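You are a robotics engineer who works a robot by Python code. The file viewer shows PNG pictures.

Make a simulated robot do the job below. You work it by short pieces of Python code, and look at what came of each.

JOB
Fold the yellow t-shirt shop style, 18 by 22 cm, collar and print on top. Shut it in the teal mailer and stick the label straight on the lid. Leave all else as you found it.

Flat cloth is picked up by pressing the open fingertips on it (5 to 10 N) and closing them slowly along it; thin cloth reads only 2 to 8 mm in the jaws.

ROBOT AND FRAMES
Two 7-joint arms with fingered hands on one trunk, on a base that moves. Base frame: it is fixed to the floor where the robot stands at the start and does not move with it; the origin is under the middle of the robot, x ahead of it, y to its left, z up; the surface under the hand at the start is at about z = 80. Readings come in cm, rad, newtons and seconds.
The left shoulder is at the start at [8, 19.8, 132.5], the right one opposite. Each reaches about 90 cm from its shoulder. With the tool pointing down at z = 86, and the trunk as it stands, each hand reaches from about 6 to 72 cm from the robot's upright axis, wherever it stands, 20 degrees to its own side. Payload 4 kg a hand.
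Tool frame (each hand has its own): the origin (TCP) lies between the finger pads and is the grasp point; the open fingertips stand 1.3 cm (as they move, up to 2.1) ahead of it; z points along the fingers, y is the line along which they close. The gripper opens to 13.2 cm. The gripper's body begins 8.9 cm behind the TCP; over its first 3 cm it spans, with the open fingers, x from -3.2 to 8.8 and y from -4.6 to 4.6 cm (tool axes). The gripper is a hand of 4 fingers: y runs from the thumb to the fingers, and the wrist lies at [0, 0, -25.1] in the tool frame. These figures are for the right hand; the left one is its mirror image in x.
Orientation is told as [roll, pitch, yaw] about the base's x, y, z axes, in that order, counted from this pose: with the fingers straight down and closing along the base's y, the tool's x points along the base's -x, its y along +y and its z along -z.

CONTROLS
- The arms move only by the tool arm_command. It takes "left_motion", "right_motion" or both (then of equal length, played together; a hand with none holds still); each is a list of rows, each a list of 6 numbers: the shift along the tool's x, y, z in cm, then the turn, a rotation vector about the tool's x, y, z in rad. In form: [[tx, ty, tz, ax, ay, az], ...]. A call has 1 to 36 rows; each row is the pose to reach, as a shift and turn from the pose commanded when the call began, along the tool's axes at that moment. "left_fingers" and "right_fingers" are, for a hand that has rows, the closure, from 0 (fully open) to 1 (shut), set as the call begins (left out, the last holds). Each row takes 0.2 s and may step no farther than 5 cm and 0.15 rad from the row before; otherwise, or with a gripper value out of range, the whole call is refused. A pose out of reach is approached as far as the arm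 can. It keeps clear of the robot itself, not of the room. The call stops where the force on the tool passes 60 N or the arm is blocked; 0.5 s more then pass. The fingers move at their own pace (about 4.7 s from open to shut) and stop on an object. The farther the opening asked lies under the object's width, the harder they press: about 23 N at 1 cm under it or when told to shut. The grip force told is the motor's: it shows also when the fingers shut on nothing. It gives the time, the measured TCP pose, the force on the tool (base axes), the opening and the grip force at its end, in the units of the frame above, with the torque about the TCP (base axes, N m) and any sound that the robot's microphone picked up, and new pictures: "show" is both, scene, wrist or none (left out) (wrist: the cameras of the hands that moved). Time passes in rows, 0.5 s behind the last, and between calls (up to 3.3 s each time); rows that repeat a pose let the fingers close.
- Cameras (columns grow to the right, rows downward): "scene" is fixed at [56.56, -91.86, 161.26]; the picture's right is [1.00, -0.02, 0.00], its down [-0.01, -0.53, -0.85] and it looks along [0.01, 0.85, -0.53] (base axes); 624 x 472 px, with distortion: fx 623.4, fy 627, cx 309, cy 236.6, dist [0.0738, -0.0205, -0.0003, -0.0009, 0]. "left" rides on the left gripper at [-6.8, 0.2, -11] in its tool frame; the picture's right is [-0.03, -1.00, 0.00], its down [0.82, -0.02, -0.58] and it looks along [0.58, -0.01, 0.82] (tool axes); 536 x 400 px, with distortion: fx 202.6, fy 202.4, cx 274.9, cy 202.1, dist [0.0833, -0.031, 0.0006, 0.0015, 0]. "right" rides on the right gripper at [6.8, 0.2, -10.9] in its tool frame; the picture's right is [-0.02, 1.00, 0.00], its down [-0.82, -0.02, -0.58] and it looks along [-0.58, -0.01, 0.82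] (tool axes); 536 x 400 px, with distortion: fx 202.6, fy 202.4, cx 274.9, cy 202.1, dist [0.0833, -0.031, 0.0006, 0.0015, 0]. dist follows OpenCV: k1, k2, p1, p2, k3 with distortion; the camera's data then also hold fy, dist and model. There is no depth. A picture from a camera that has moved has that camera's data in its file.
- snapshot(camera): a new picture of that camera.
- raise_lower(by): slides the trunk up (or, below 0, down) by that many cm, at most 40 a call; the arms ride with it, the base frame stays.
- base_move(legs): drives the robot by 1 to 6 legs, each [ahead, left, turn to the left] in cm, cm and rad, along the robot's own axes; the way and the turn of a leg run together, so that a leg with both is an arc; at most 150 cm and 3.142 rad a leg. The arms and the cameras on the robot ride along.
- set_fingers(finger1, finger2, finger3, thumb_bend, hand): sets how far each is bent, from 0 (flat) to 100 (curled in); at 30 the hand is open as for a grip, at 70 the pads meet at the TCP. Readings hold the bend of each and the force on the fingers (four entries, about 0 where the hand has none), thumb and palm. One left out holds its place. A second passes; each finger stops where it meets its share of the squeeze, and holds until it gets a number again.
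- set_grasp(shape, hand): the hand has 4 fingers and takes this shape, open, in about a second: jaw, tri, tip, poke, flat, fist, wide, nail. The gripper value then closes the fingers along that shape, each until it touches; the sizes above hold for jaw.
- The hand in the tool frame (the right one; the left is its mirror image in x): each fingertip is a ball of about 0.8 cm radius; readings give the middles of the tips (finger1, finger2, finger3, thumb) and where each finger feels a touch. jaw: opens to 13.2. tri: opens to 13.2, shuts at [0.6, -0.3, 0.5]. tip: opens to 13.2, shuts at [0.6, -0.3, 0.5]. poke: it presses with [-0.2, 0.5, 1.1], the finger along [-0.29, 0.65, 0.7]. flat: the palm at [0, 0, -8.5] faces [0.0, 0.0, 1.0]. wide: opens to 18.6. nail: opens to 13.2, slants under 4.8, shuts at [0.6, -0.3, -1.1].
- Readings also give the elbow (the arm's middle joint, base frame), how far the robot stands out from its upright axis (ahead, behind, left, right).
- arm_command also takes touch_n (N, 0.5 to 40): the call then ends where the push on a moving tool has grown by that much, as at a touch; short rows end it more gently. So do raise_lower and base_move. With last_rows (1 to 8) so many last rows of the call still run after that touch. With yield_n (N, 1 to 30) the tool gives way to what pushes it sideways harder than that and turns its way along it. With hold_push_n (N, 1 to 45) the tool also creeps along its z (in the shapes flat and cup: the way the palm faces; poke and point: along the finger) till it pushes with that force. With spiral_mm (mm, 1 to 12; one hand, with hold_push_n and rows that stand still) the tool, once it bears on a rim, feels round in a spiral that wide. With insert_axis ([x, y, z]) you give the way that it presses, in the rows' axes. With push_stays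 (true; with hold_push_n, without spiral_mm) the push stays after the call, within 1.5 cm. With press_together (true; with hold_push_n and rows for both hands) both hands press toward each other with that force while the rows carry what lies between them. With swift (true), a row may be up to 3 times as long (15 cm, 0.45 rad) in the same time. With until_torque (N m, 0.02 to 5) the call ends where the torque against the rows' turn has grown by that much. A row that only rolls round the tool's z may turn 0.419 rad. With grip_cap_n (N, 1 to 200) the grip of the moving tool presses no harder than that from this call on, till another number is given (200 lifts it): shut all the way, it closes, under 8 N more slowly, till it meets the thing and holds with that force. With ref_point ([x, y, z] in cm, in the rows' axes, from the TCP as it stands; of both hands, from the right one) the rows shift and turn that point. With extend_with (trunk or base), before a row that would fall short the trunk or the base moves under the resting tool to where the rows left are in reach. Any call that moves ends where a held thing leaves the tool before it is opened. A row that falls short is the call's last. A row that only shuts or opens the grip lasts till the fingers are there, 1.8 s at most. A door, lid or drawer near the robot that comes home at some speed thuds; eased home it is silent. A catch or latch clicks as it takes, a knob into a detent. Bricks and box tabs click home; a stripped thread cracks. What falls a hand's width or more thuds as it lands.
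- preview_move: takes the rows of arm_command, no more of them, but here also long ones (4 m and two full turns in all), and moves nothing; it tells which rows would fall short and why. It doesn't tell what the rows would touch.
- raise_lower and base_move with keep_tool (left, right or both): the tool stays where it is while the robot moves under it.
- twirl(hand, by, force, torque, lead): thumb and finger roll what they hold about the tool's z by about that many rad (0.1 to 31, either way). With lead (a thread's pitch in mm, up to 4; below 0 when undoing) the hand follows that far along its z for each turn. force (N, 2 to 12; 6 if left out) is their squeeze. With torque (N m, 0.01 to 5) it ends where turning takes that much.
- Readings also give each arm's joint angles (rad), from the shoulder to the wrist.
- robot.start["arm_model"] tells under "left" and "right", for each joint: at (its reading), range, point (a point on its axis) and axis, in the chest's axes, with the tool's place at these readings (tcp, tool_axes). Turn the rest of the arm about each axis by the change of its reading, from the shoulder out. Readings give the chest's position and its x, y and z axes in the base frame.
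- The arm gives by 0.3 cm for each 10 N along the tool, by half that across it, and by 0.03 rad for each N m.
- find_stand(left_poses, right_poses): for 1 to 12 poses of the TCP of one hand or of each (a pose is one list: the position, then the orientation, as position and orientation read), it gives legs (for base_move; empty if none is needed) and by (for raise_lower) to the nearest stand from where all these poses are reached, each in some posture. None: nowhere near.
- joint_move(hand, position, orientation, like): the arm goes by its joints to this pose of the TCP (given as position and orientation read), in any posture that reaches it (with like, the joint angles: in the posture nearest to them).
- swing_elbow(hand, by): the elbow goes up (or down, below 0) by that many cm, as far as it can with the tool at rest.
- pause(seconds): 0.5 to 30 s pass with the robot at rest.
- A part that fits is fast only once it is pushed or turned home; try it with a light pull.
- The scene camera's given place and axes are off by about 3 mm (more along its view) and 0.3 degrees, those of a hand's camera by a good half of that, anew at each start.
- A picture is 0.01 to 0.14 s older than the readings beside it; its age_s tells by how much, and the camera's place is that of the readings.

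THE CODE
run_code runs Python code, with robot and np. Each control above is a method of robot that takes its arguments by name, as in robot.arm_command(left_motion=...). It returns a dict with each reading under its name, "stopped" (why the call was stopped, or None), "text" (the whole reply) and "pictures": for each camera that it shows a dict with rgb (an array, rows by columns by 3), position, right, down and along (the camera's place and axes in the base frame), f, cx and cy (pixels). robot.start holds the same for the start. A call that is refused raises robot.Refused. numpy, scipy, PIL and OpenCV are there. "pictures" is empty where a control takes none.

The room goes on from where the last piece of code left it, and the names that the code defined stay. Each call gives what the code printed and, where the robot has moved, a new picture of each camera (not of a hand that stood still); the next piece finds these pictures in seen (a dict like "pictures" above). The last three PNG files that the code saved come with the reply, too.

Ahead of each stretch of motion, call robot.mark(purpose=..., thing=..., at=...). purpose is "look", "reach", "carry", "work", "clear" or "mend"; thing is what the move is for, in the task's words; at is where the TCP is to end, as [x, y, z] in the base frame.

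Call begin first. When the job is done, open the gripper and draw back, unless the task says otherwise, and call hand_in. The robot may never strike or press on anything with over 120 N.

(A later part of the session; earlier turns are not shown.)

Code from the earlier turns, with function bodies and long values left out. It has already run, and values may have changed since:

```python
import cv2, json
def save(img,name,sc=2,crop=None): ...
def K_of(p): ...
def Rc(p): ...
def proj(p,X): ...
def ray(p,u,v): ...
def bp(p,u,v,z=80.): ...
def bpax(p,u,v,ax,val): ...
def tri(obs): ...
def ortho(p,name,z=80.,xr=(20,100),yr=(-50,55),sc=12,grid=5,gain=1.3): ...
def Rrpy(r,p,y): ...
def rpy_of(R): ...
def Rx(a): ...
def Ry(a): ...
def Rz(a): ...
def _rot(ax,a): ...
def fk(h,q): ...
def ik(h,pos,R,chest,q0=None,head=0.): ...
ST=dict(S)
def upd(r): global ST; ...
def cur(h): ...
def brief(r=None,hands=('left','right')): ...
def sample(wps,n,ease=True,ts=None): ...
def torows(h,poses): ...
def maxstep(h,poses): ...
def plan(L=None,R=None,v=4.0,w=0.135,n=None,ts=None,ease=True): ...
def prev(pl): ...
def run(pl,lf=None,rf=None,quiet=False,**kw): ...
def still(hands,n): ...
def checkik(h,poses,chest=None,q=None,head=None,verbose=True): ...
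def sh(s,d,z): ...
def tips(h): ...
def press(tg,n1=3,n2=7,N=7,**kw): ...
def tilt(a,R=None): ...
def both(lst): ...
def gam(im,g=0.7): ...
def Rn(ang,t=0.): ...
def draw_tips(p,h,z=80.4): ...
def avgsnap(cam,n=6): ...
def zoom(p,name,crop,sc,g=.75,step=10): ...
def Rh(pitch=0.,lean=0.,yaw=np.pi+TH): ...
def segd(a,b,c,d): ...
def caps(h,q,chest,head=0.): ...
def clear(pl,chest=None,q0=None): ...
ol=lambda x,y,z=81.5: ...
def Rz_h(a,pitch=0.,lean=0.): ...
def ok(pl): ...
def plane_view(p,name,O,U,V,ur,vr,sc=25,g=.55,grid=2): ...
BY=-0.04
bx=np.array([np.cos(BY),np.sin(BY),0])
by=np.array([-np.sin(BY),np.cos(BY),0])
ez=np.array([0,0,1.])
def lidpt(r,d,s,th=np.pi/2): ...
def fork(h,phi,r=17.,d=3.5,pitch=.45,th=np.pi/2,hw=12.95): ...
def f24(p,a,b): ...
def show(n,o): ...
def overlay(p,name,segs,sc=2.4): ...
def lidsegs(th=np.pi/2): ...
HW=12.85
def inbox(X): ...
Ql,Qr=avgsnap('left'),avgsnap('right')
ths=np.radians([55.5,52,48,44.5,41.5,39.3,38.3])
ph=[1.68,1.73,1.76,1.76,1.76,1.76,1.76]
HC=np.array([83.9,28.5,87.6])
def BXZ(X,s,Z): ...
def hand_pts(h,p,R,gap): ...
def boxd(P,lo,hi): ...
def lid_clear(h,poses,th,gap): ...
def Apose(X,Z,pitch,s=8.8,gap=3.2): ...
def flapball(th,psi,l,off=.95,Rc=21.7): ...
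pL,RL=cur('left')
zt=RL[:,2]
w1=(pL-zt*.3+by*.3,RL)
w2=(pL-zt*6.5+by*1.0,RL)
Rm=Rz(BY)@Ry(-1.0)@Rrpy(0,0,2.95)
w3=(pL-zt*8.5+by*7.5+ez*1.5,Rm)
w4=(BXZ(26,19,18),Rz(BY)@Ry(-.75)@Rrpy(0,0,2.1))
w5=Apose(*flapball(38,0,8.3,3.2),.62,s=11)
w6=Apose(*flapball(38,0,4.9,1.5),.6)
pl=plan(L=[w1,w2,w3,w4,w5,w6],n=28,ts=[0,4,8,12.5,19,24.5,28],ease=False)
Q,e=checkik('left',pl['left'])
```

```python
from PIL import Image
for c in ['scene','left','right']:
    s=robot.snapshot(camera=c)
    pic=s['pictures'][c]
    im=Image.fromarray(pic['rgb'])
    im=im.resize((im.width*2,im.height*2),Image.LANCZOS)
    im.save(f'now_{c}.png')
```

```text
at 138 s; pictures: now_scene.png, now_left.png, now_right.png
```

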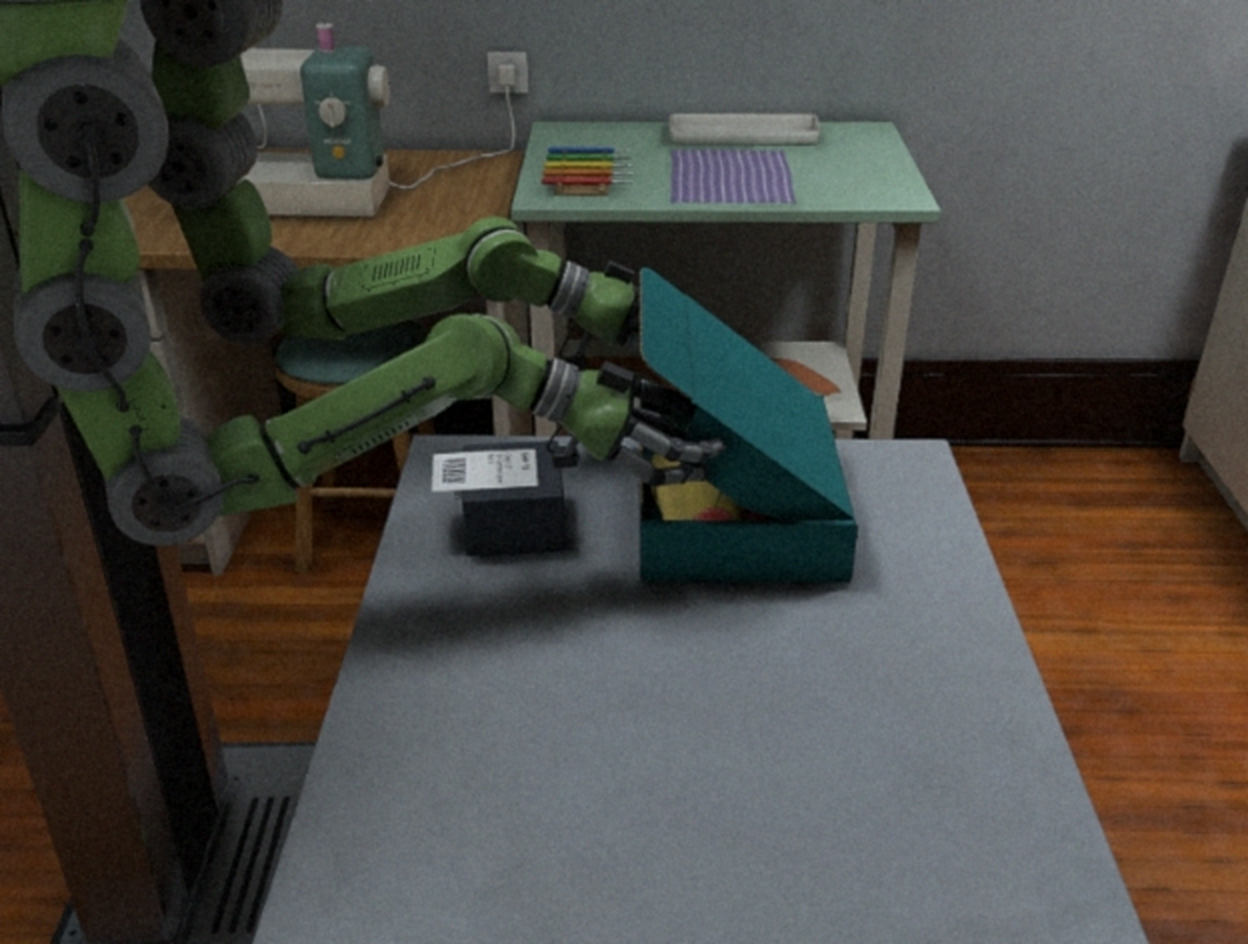

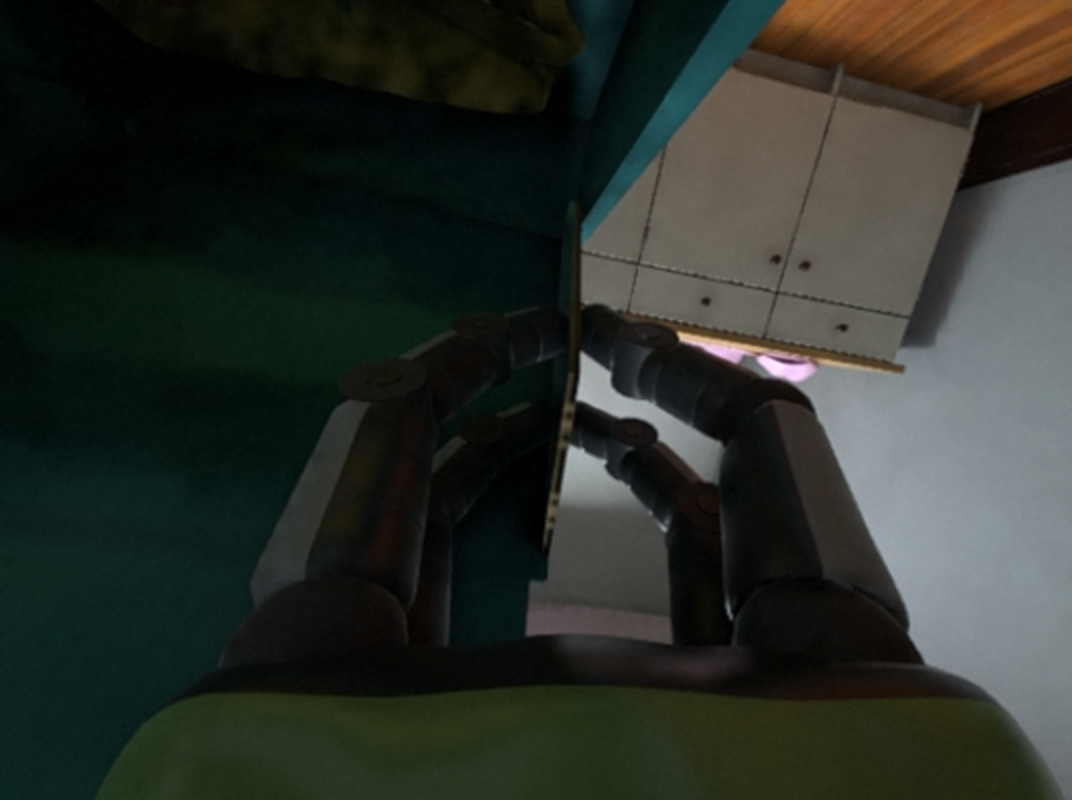

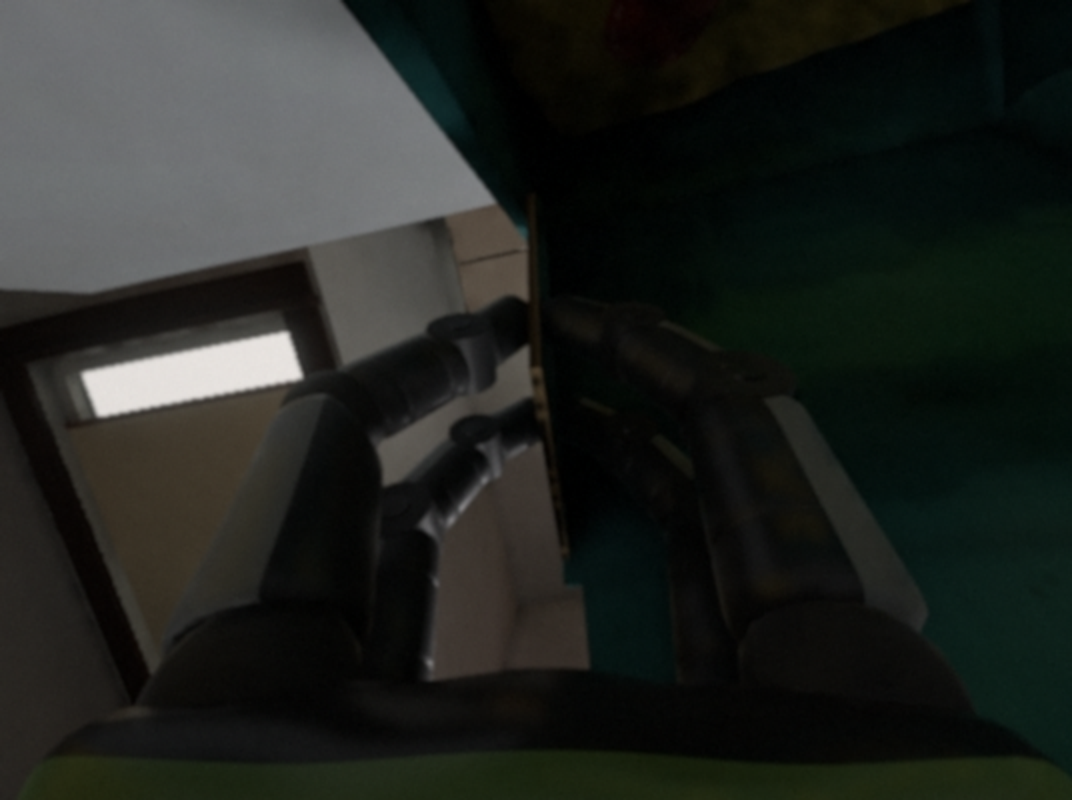

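```python
from scipy.spatial.transform import Rotation as Rot
np.set_printoptions(precision=2,suppress=True,linewidth=160)
for i,w in enumerate([w1,w2,w3,w4,w5,w6]):
    print(i+1,w[0],'z',w[1][:,2],'y',w[1][:,1],'x',w[1][:,0])
print('cur',cur('left')[0],cur('left')[1][:,2],cur('left')[1][:,1],cur('left')[1][:,0])
print(ST['left_joint angles'],ST['right_joint angles'])
print([j['range'] for j in robot.start['arm_model']['left']['joints']] if 'joints' in robot.start['arm_model']['left'] else robot.start['arm_model']['left'])
```

```text
1 [68.09 41.51 95.4 ] z [ 0.91 -0.03 -0.42] y [ 0.04 -0.99  0.17] x [0.42 0.17 0.89]
2 [62.48 42.41 97.98] z [ 0.91 -0.03 -0.42] y [ 0.04 -0.99  0.17] x [0.42 0.17 0.89]
3 [ 60.92  48.97 100.31] z [ 0.84 -0.03 -0.54] y [-0.14 -0.98 -0.16] x [ 0.52 -0.21  0.83]
4 [ 58.68  48.52 105.6 ] z [ 0.68 -0.03 -0.73] y [-0.65 -0.48 -0.59] x [ 0.33 -0.88  0.34]
5 [ 60.44  40.45 107.6 ] z [ 0.58 -0.02 -0.81] y [-0.81  0.03 -0.58] x [-0.04 -1.   -0.  ]
6 [ 61.97  38.18 104.22] z [ 0.56 -0.02 -0.83] y [-0.82  0.03 -0.56] x [-0.04 -1.   -0.  ]
cur [68.35 41.2  95.28] [ 0.91 -0.03 -0.42] [ 0.04 -0.99  0.17] [0.42 0.17 0.89]
[-0.164, -0.297, 0.286, 1.906, 2.738, 0.89, 1.696] [-0.374, -0.23, 0.204, 1.932, 2.374, 1.012, 2.009]
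{'at': [-0.08866, -1.05156, 1.66068, 1.4399, 1.89264, 2.81173, -2.73161], 'range': [[-1.8675, 1.8675], [-1.15192, 2.16421], [-0.45379, 1.65806], [0.03491, 2.56563], [-2.86234, 2.86234], [-2.86234, 2.86234], [-3.00197, 3.00197]], 'point': [[7.89, 19.75, 10.03], [7.9, 19.75, 0.02], [-6.62, 21.04, -8.32], [5.9, 19.93, -20.03], [16.19, 19.01, -18.72], [34.53, 17.38, -9.16], [34.54, 17.37, -16.16]], 'axis': [[-0.0008, 0.0, 1.0], [-0.0886, -0.9961, -0.0001], [-0.0886, -0.9961, -0.0001], [-0.0886, -0.9961, -0.0001], [-0.8839, 0.0787, -0.461], [-0.795, 0.3457, 0.4984], [-0.002, 0.0006, 1.0]], 'slides': [False, False, False, False, False, False, False], 'tcp': [34.58, 17.36, -34.29], 'tool_axes': [[-1.0, 0.0003, -0.002], [0.0003, 1.0, -0.0006], [0.002, -0.0006, -1.0]]}
at 138 s; pictures: none, as the robot has not moved
```

```python
TH0=np.radians(38)
def tryw(W,ts,n=28,pv=True):
    pl=plan(L=W,n=n,ts=ts,ease=False)
    qs,es=checkik('left',pl['left'],verbose=False)
    print('step',np.round(maxstep('left',pl['left']),3),'err',es.max().round(2))
    print('j5',qs[:,4]); print('j7',qs[:,6])
    print('clr',lid_clear('left',pl['left'],TH0,3.2))
    if pv: print(prev(pl)['text'][:400])
    return pl
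w3b=(pL-zt*8.3+by*7.8+ez*1.5, Rz(BY+0.12)@Ry(-0.92)@Rrpy(0,0,2.9))
w4b=(w4[0], Rz(0.08)@w4[1])
pl=tryw([w1,w2,w3b,w4b,w5,w6],[0,4,8,12.5,19,24.5,28])
```

```text
step [2.17 0.13] err 0.0
j5 [2.74 2.74 2.74 2.75 2.75 2.74 2.73 2.74 2.74 2.75 2.76 2.71 2.67 2.66 2.64 2.6  2.56 2.52 2.47 2.44 2.4  2.34 2.29 2.25 2.23 2.23 2.24 2.27]
j7 [ 1.7   1.69  1.69  1.68  1.68  1.68  1.67  1.65  1.49  1.3   1.12  0.98  0.84  0.67  0.5   0.33  0.16  0.   -0.15 -0.27 -0.38 -0.47 -0.56 -0.65 -0.7  -0.67
 -0.63 -0.59]
clr [0.2 0.2 0.3 0.4 0.6 0.8 1.3 2.  2.  2.2 2.6 3.1 3.4 3.7 3.9 4.  4.3 4.5 4.6 4.3 3.6 2.8 2.6 2.6 2.2 1.7 1.3 0.5]
28 rows: every row is in reach
left fingertips at the last pose, as now bent (base frame): [[62.1, 40.1, 103.7], [61.8, 36.5, 103.4], [62.9, 36.4, 104.3], [63.3, 40.0, 104.5]]
every row is in reach
left fingertips at the last pose, as now bent (base frame): [[62.1, 40.1, 103.7], [61.8, 36.5, 103.4], [62.9, 36.4, 104.3], [63.3, 40.0, 104.5]]
at 138 s; pictures: scene
```

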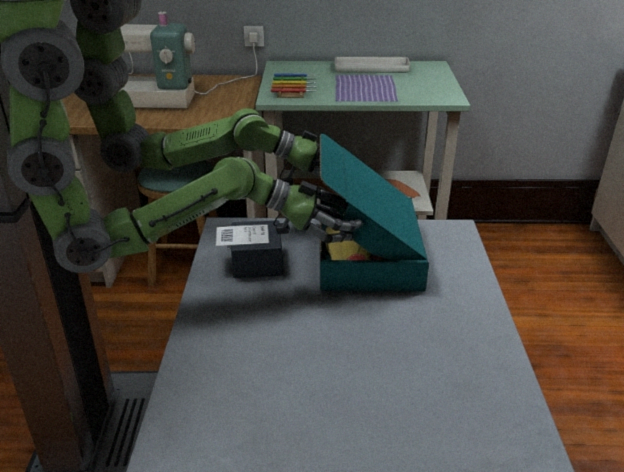

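```python
robot.mark(purpose='reach',thing='tuck flap of the teal mailer',at=list(map(float,w6[0])))
if ok(pl):
    r=run(pl,lf=0.755,show='both')
    P32=r['pictures']
    overlay(P32['left'],'o_left.png',lidsegs(TH0)+[(lidpt(28.3,0,-12.4,TH0),lidpt(28.3,0,12.4,TH0))])
    overlay(P32['scene'],'o_scene.png',lidsegs(TH0)+[(lidpt(28.3,0,-12.4,TH0),lidpt(28.3,0,12.4,TH0))])
```

```text
28 rows: every row is in reach
left fingertips at the last pose, as now bent (base frame): [[62.1, 40.1, 103.7], [61.8, 36.5, 103.4], [62.9, 36.4, 104.3], [63.3, 40.0, 104.5]]
t 145.4 stopped None base [9.46, 27.2, -0.001] chest [9.34, 27.05, 132.29]
  left [62.0, 38.22, 104.13] [-0.597, 0.005, 1.531] F [2.1, 0.8, 0.2] gap 3.2 grip 0.1 ff [0.0, 0.0, 0.0, 0.0, 0.1, 0.0]
at 145 s; pictures: scene, left, o_left.png, o_scene.png
```

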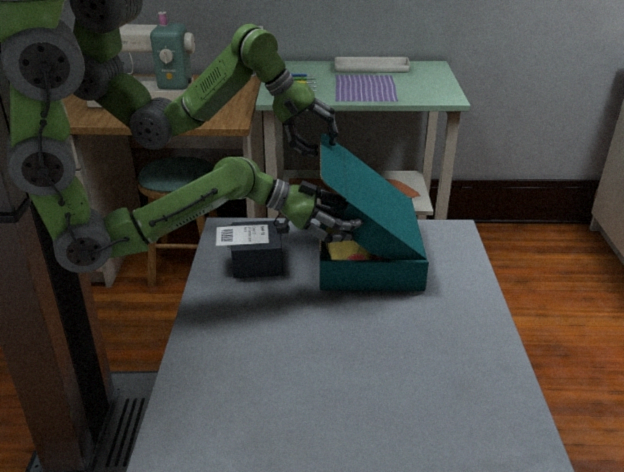

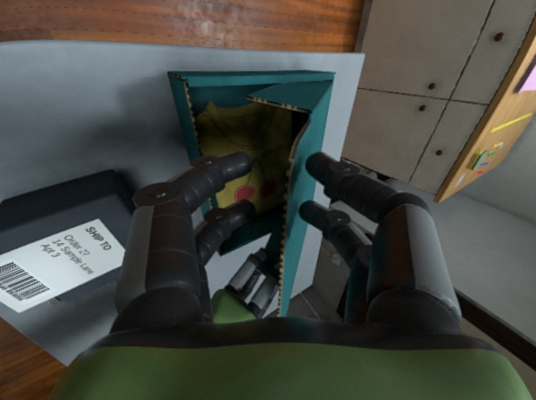

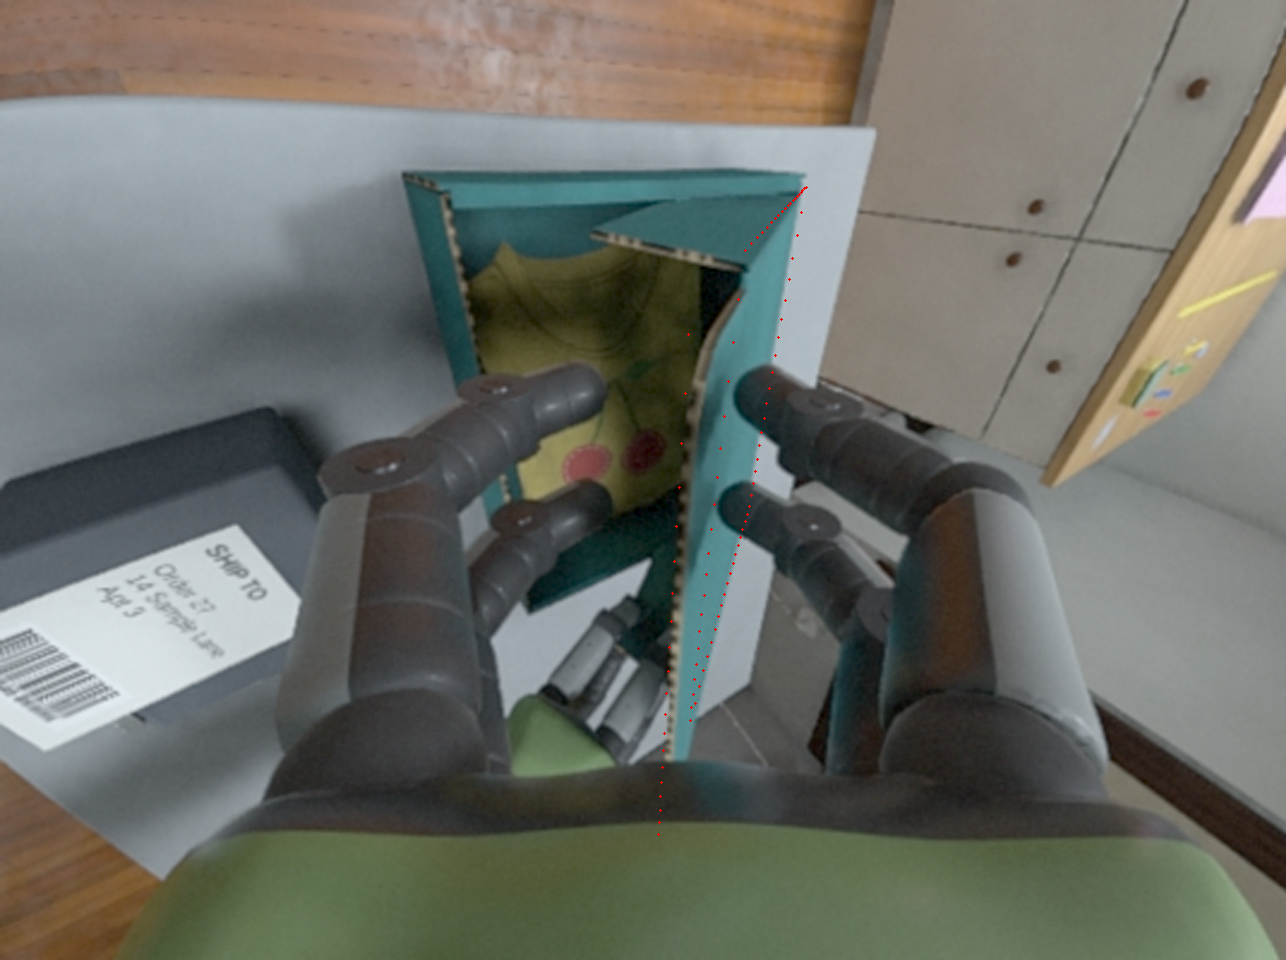

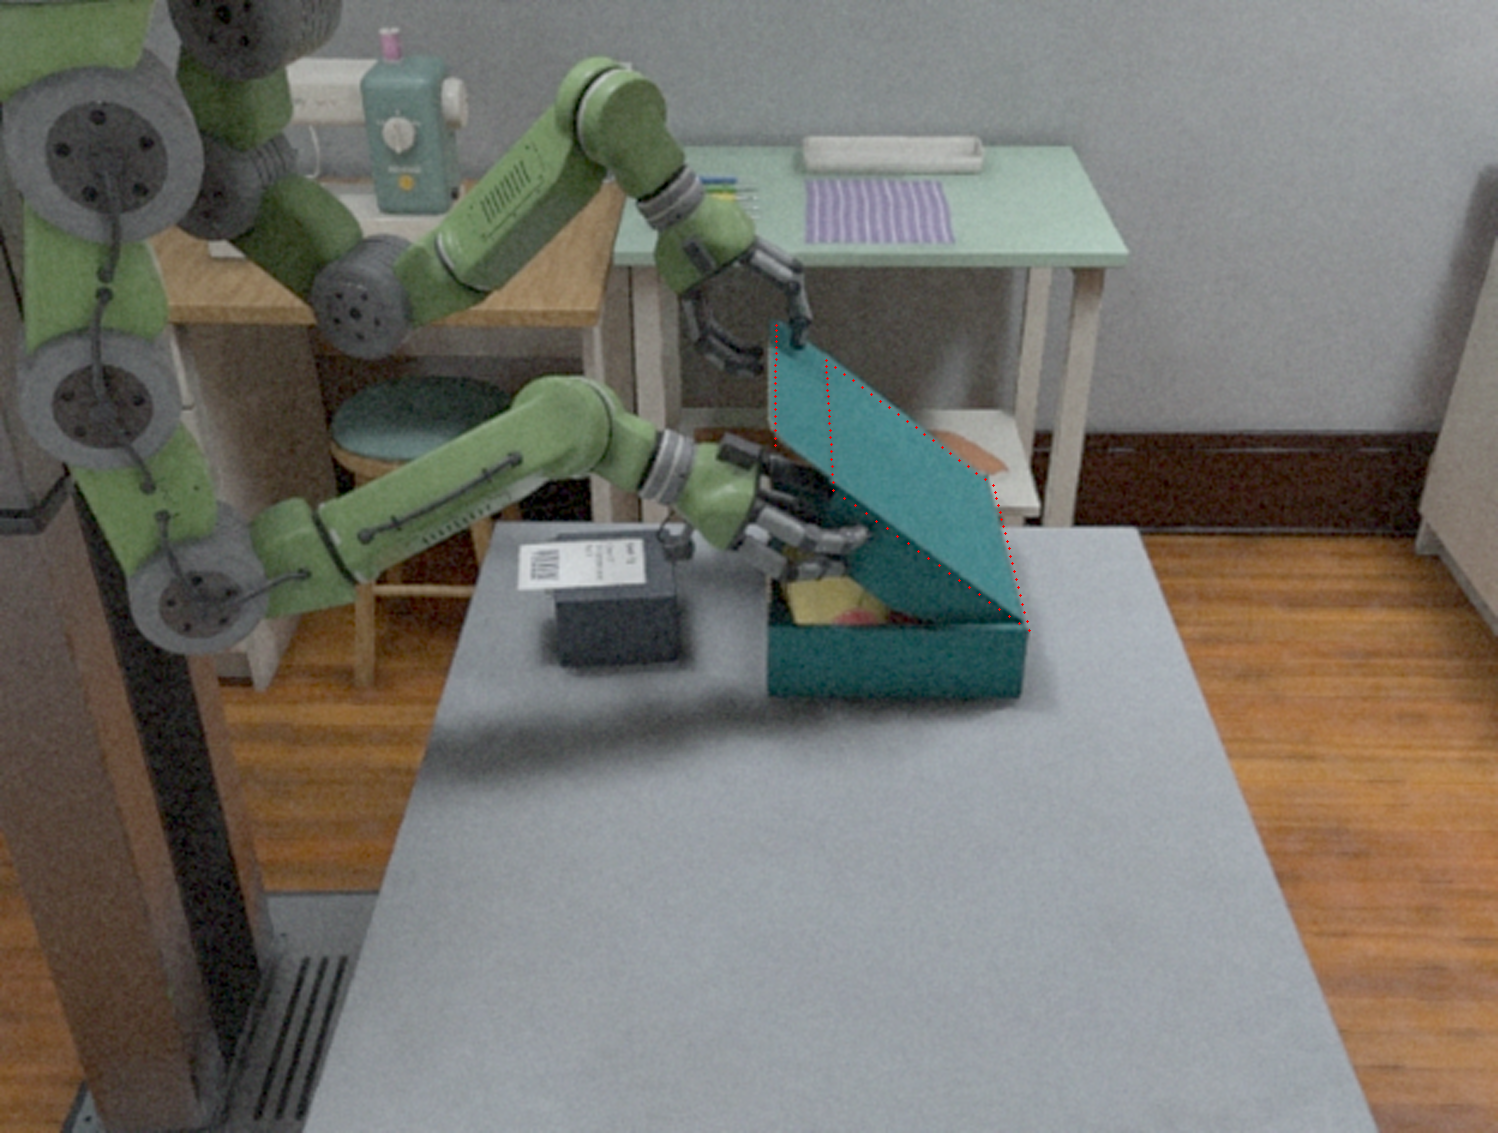

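```python
pR,RR=cur('right'); ztR=RR[:,2]
print(pR,RR.T)
def Bpose(pitch,yaw,s=0.,X=-0.1,Z=0.85,turn=0.,lean=0.):
    R=Rz(BY+turn)@Rx(lean)@Ry(-pitch)@Rrpy(0,0,yaw)
    # near (lower) pair of tips
    c=[R@np.array([x,0,.5]) for x in (1.8,-1.8)]; c=min(c,key=lambda v:v[2])
    return BXZ(X,s,Z)-c,R
for pitch in (0.35,0.45,0.55):
  for s in (0,-3):
    p,R=Bpose(pitch,0,s)
    q,e=ik('right',p,R,np.array(ST['chest position']),ST['right_joint angles'],0)
    print(pitch,s,p,'err',round(e,2),q,'lid20',lid_clear('right',[(p+ez*8*0,R)],np.radians(22),13.2))
    P,rad=hand_pts('right',p,R,13.2); D=P-HC; th=np.radians(22)
    print('   cam/box clearance',((D@(bx*np.sin(th)+ez*np.cos(th)))-rad)[-4:])
```

```text
[67.38 17.03 95.24] [[-0.4   0.2  -0.89]
 [ 0.12  0.98  0.17]
 [ 0.91 -0.04 -0.42]]
0.35 0 [85.52 28.44 89.54] err 1.09 [-0.34  1.27 -0.21  0.33  2.66  1.21  1.67] lid20 [-0.2]
   cam/box clearance [ 4.04  6.81 13.98 15.46]
0.35 -3 [85.4  25.44 89.54] err 0.37 [-0.3   1.27 -0.21  0.33  2.67  1.23  1.62] lid20 [-0.2]
   cam/box clearance [ 4.04  6.81 13.98 15.46]
0.45 0 [85.4  28.44 89.68] err 0.0 [-0.36  1.12 -0.14  0.5   2.6   1.26  1.68] lid20 [-0.2]
   cam/box clearance [ 2.75  5.63 13.41 14.75]
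0.45 -3 [85.28 25.44 89.68] err 0.0 [-0.31  0.99 -0.07  0.67  2.59  1.37  1.57] lid20 [-0.2]
   cam/box clearance [ 2.75  5.63 13.41 14.75]
0.55 0 [85.27 28.45 89.82] err 0.0 [-0.38  0.91 -0.05  0.74  2.54  1.3   1.68] lid20 [-0.2]
   cam/box clearance [ 1.42  4.38 12.69 13.88]
0.55 -3 [85.15 25.45 89.82] err 0.0 [-0.33  0.83 -0.01  0.83  2.55  1.35  1.59] lid20 [-0.2]
   cam/box clearance [ 1.42  4.38 12.69 13.88]
at 145 s; pictures: none, as the robot has not moved
```

```python
v1=(pR-by*0.3-ztR*0.3,RR)
v2=(pR-ztR*6.4-by*1.0,RR)
v3=(pR-ztR*7.8-by*7.8+ez*1.6, Rz(BY-0.10)@Ry(-0.92)@Rrpy(0,0,0.05))
v4=(pR-ztR*3.0-by*11+ez*5.0, Rz(BY-0.05)@Ry(-0.78)@Rrpy(0,0,0.0))
plR=plan(R=[v1,v2,v3,v4],n=16,ts=[0,4,8,12.5,16],ease=False)
qs,es=checkik('right',plR['right'],verbose=False)
print(maxstep('right',plR['right']),es.max(),qs[:,4]); print(lid_clear('right',plR['right'],TH0,3.2))
print(v4[0]); print(prev(plR)['text'][:200])
```

```text
(np.float64(2.0156729448682444), 0.06634087915657386) 1.0885773738536356e-05 [2.38 2.38 2.38 2.38 2.37 2.35 2.32 2.31 2.32 2.35 2.38 2.39 2.41 2.44 2.46 2.47]
[0.2 0.3 0.4 0.5 0.6 0.9 1.4 1.9 1.9 1.8 1.9 2.3 2.7 2.9 3.5 4.3]
[ 64.22   6.15 101.5 ]
16 rows: every row is in reach
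right fingertips at the last pose, as now bent (base frame): [[63.3, 6.6, 100.0], [65.9, 6.8, 102.4], [65.8, 5.3, 102.4], [63.2, 5.1, 99.8]]
every row is in reach
right fingertips at the last pose, as now bent (base frame): [[63.3, 6.6, 100.0], [65.9, 6.8, 102.4], [65.8, 5.3, 102.4], [63.2, 5.1, 99.8]]
at 145 s; pictures: scene
```

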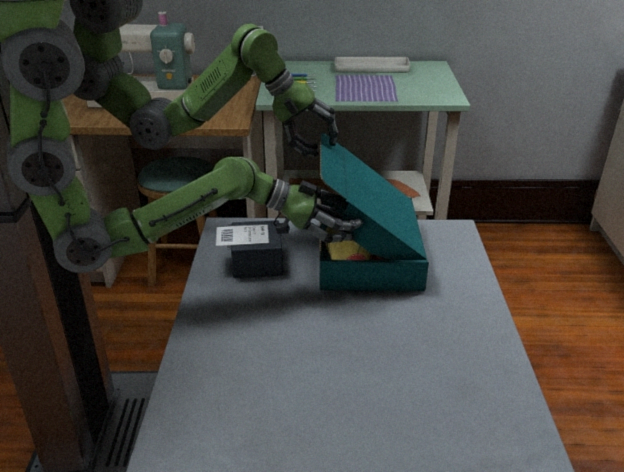

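```python
v4=(pR-ztR*3.5-by*9.3+ez*5.0, Rz(BY-0.05)@Ry(-0.78)@Rrpy(0,0,0.0))
plR=plan(R=[v1,v2,v3,v4],n=15,ts=[0,4,7.7,12,15],ease=False)
print(lid_clear('right',plR['right'],TH0,3.2))
robot.mark(purpose='clear',thing='side flap of the teal mailer',at=list(map(float,v4[0])))
if ok(plR):
    r=run(plR,rf=0.755,show='both'); brief(r,('left',))
    P33=r['pictures']
    P33['left']=robot.snapshot(camera='left')['pictures']['left']
    segs=lidsegs(TH0)+[(lidpt(28.3,0,-12.4,TH0),lidpt(28.3,0,12.4,TH0))]
    overlay(P33['left'],'o_left.png',segs); overlay(P33['right'],'o_right.png',segs); overlay(P33['scene'],'o_scene.png',segs)
```

```text
[0.2 0.3 0.4 0.5 0.6 0.9 1.7 1.9 1.9 1.9 2.1 2.5 2.5 2.4 2.8]
15 rows: every row is in reach
right fingertips at the last pose, as now bent (base frame): [[62.9, 8.3, 100.2], [65.5, 8.5, 102.6], [65.5, 7.0, 102.6], [62.8, 6.8, 100.0]]
t 150.8 stopped None base [9.46, 27.2, -0.001] chest [9.36, 27.03, 132.29]
  right [63.97, 7.81, 101.6] [-0.002, -0.782, -0.087] F [-1.2, -0.9, 0.1] gap 3.37 grip 0.0 ff [0.1, 0.0, 0.0, 0.1, 0.0, 0.0]
t 150.8 stopped None base [9.46, 27.2, -0.001] chest [9.36, 27.03, 132.29]
  left [61.99, 38.21, 104.17] [-0.597, 0.005, 1.532] F [3.4, 0.6, -0.2] gap 3.23 grip 0.1 ff [0.0, 0.1, 0.3, 0.1, 0.2, 0.1]
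at 151 s; pictures: scene, right, o_left.png, o_right.png, o_scene.png
```

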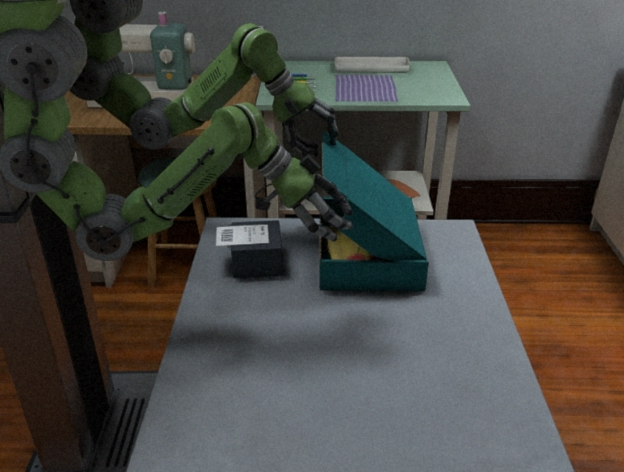

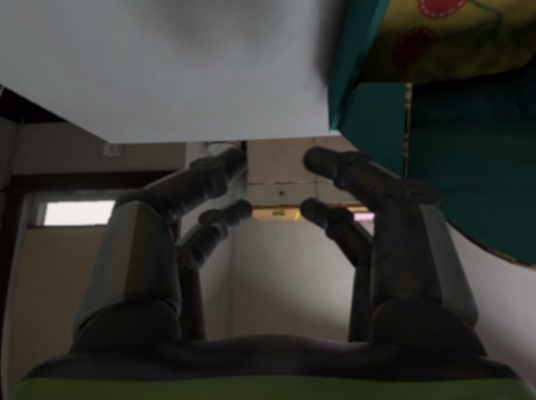

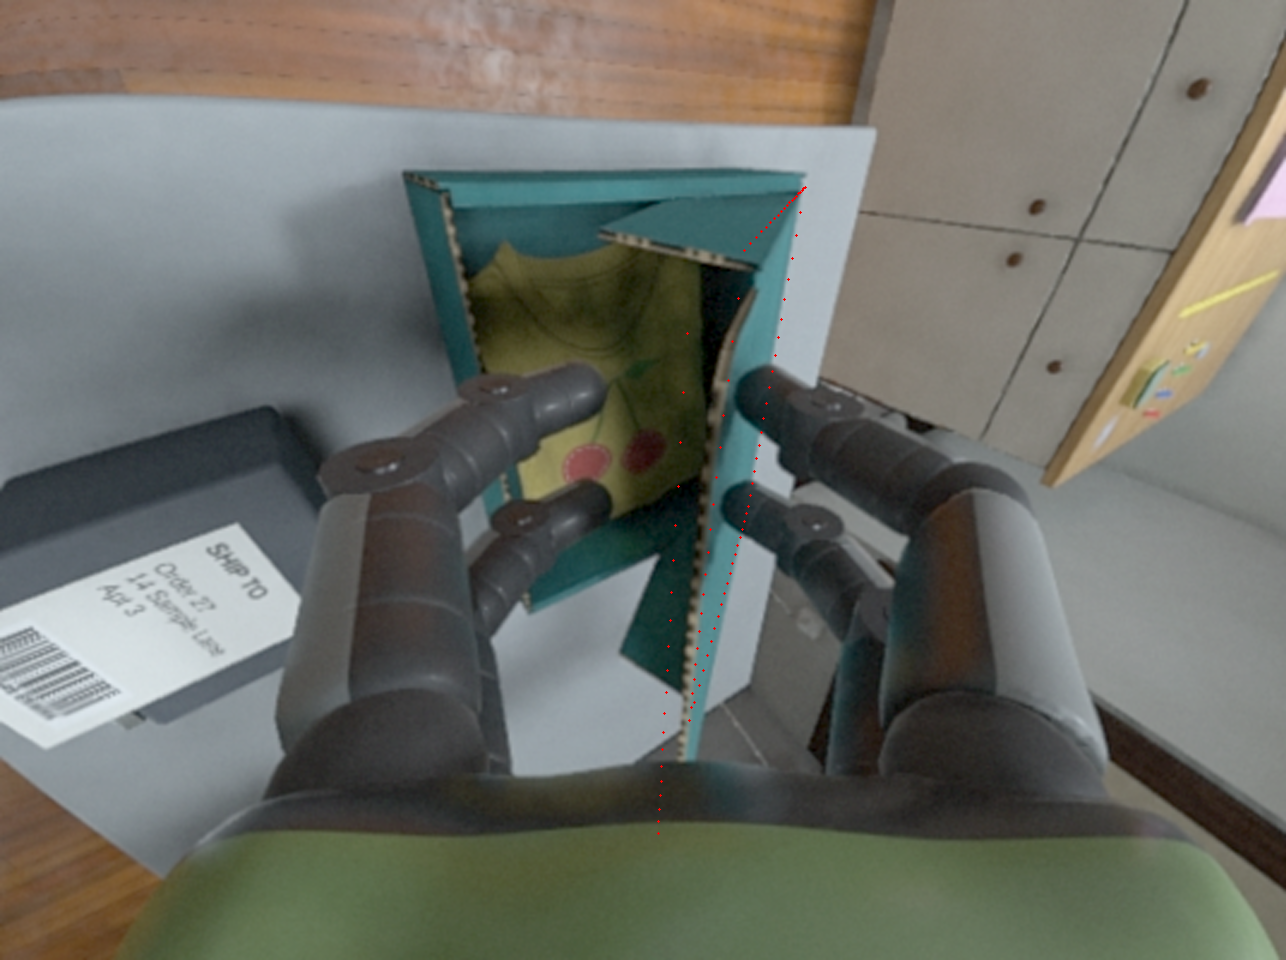

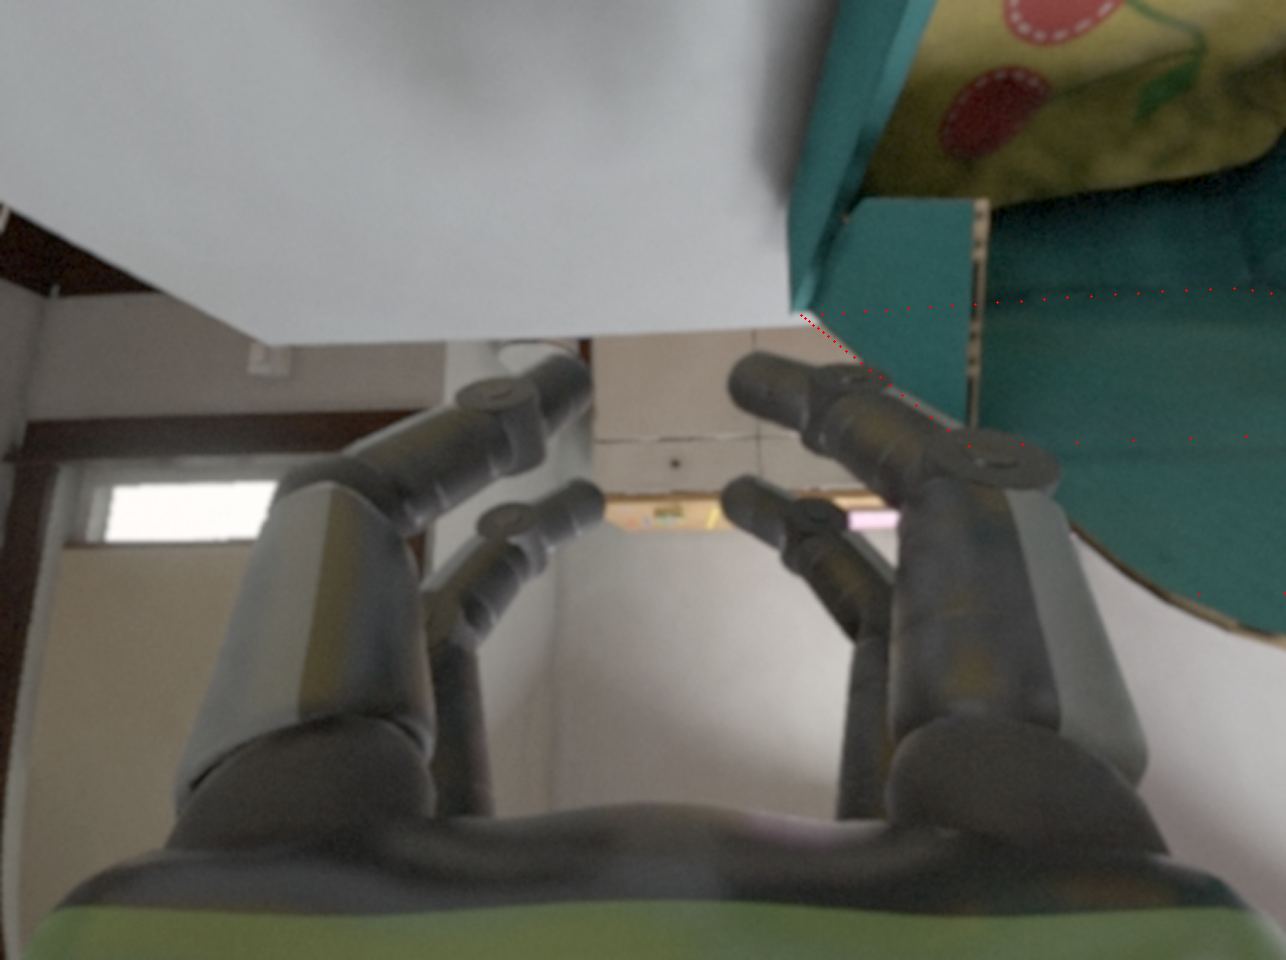

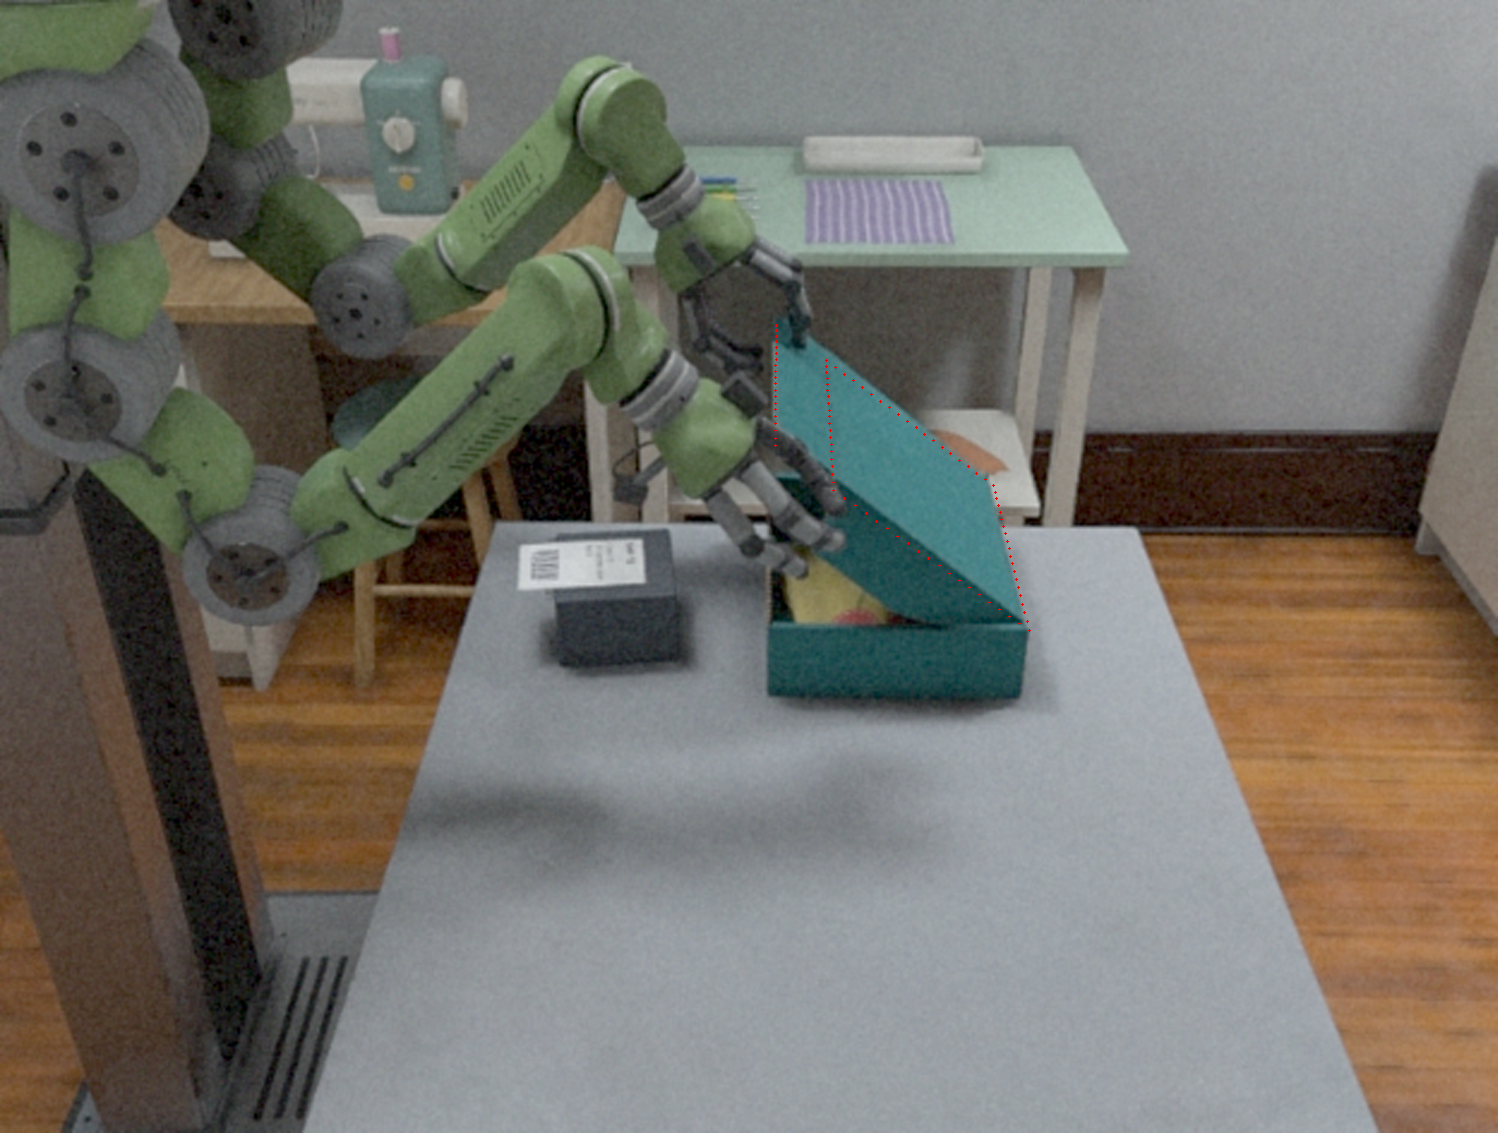

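```python
im=gam(P33['right']['rgb'],.55)[30:160,310:440]
Image.fromarray(cv2.resize(im,None,fx=7,fy=7,interpolation=cv2.INTER_CUBIC)).save('z1.png')
# left: lower lid along its arc
print(tips('left'))
T=np.array(tips('left')); far=T[2:].mean(0)-HC; X0,Z0=-far@bx,far[2]; print('far ball',X0,Z0,np.hypot(X0,Z0),np.degrees(np.arctan2(Z0,X0)))
r0=np.hypot(X0,Z0); a0=np.arctan2(Z0,X0)
n=24
ths=np.interp(np.arange(1,n+1),[0,2,14,17,n],[a0,a0-0.06,np.radians(9),np.radians(5.0),np.radians(4.0)])
LA=[Apose(r0*np.cos(a),r0*np.sin(a),0.597-0.047*(a0-a)/(a0-np.radians(4))) for a in ths]
pB,RB=Bpose(0.47,0,0.,X=-0.1,Z=0.85)
hov=(pB-RB[:,2]*2.2,RB)
b1=(np.array([73.5,8.5,101.5]),Rz(BY-0.02)@Ry(-0.62)@Rrpy(0,0,0))
b2=(np.array([81.5,18,98.5]),Rz(BY)@Ry(-0.50)@Rrpy(0,0,0))
b3=(hov[0]+np.array([-0.6,-1.5,2.2]),RB)
plB=plan(R=[b1,b2,b3,hov],n=n,ts=[0,7,14,20,24],ease=False)
pl2={'left':LA,'right':plB['right']}
print([np.round(maxstep(h,o),3) for h,o in pl2.items()])
print(np.round([lid_clear('right',[pp],a-np.radians(2),min(13.2,3.3+0.56*(i+1)))[0] for i,(pp,a) in enumerate(zip(pl2['right'],ths))],1))
Q=clear(pl2); print(prev(pl2)['text'][:120])
```

```text
[[ 60.34  40.07 102.4 ]
 [ 60.27  36.49 102.36]
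 [ 64.24  36.3  105.1 ]
 [ 64.37  39.95 105.15]]
far ball 19.963726211676395 17.528317296376315 26.56675124092557 41.283401185667394
[array([1.11, 0.01]), array([2.15, 0.02])]
[2.2 2.1 3.  4.  5.  5.9 6.7 7.4 7.8 8.2 8.5 8.5 8.4 8.1 7.6 7.  6.2 5.4 4.6 3.9 3.3 2.8 2.3 1.8]
left err [0. 0. 0. 0. 0. 0. 0. 0. 0. 0. 0. 0. 0. 0. 0. 0. 0. 0. 0. 0. 0. 0. 0. 0.] qend [-0.3  -0.58  0.71  1.82  2.49  1.7  -0.27]
right err [0. 0. 0. 0. 0. 0. 0. 0. 0. 0. 0. 0. 0. 0. 0. 0. 0. 0. 0. 0. 0. 0. 0. 0.] qend [-0.37  0.91  0.04  0.69  2.53  1.44  1.6 ]
clear [18.7 18.7 19.  19.3 19.3 19.4 19.  18.3 17.4 16.5 15.6 14.8 14.2 13.8 13.2 12.6 12.  11.3 10.7 10.3 10.1  9.9  9.8  9.8]
24 rows: every row is in reach
left fingertips at the last pose, as now bent (base frame): [[53.8, 40.4, 86.9], [53.7, 36.8, 86.9], [57.8, 36.6, 89.3], [58.0, 40.2, 89.5]]
right fingertips at the last pose, as now bent (base frame): [[83.0, 31.0, 90.5], [86.2, 30.9, 92.1], [86.0, 26.1, 92.1], [82.7, 26.2, 90.4]]
every row is in reach
left fingertips at the last pose, as now bent (base frame): [[53.8, 40.4, 86.9], [53.7, 36.8, 86.9
at 151 s; pictures: scene, z1.png
```

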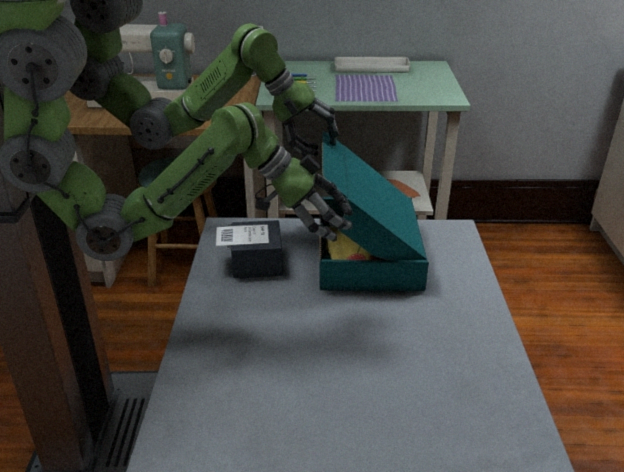

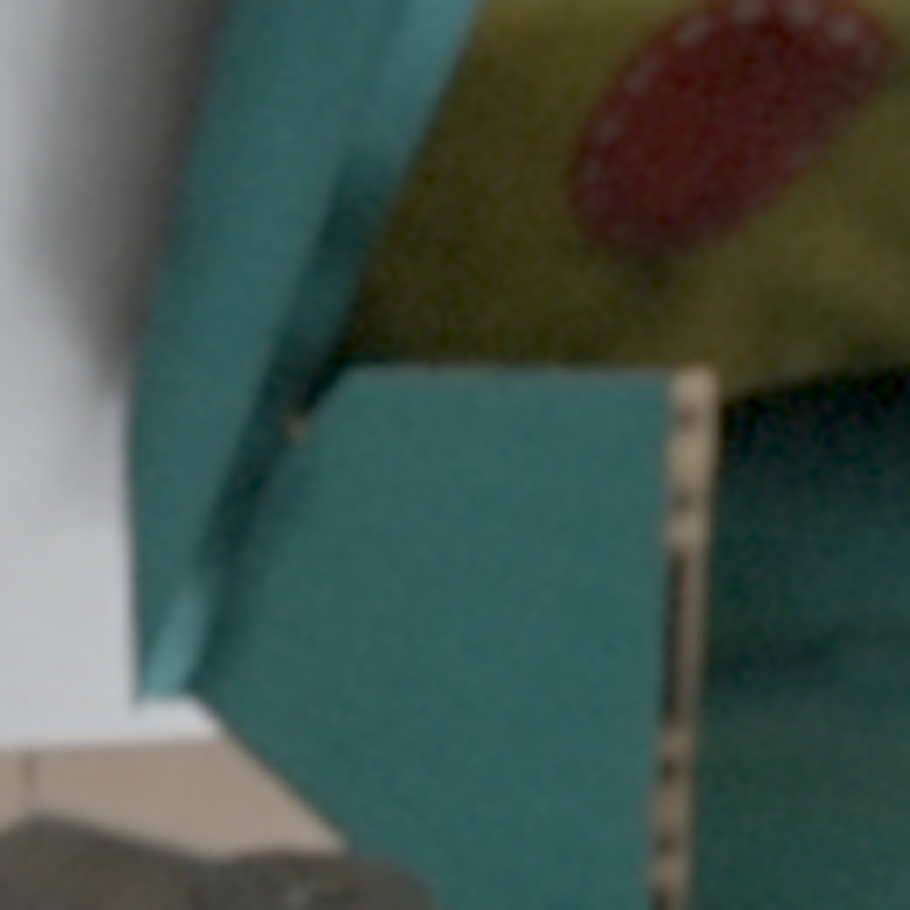

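```python
S=avgsnap('scene'); Rr=avgsnap('right'); Ll=avgsnap('left')
def crop(p,name,box,sc,segs=(),g=.55,cols=None):
    x0,y0,x1,y1=box
    im=cv2.resize(gam(np.clip(p['rgb'],0,255).astype(np.uint8),g)[y0:y1,x0:x1],None,fx=sc,fy=sc,interpolation=cv2.INTER_CUBIC)
    for k,(a,b) in enumerate(segs):
        uv=proj(p,np.linspace(a,b,25)); uv=((uv-[x0,y0]+.5)*sc-.5).astype(int)
        for u,v in uv: cv2.circle(im,(int(u),int(v)),1,(255,0,0) if cols is None else cols[k],-1)
    Image.fromarray(im).save(name); return im
walls=[(BXZ(0,s,-.1),BXZ(22,s,-.1)) for s in (-13.05,-13.85,13.05,13.85)]
crop(S,'z1.png',(330,205,440,295),9,walls[:2])
crop(Rr,'z2.png',(310,0,450,200),5,walls[:2])
crop(Ll,'z3.png',(220,60,345,130),9,walls[2:])
```

```text
at 151 s; pictures: z1.png, z2.png, z3.png
```

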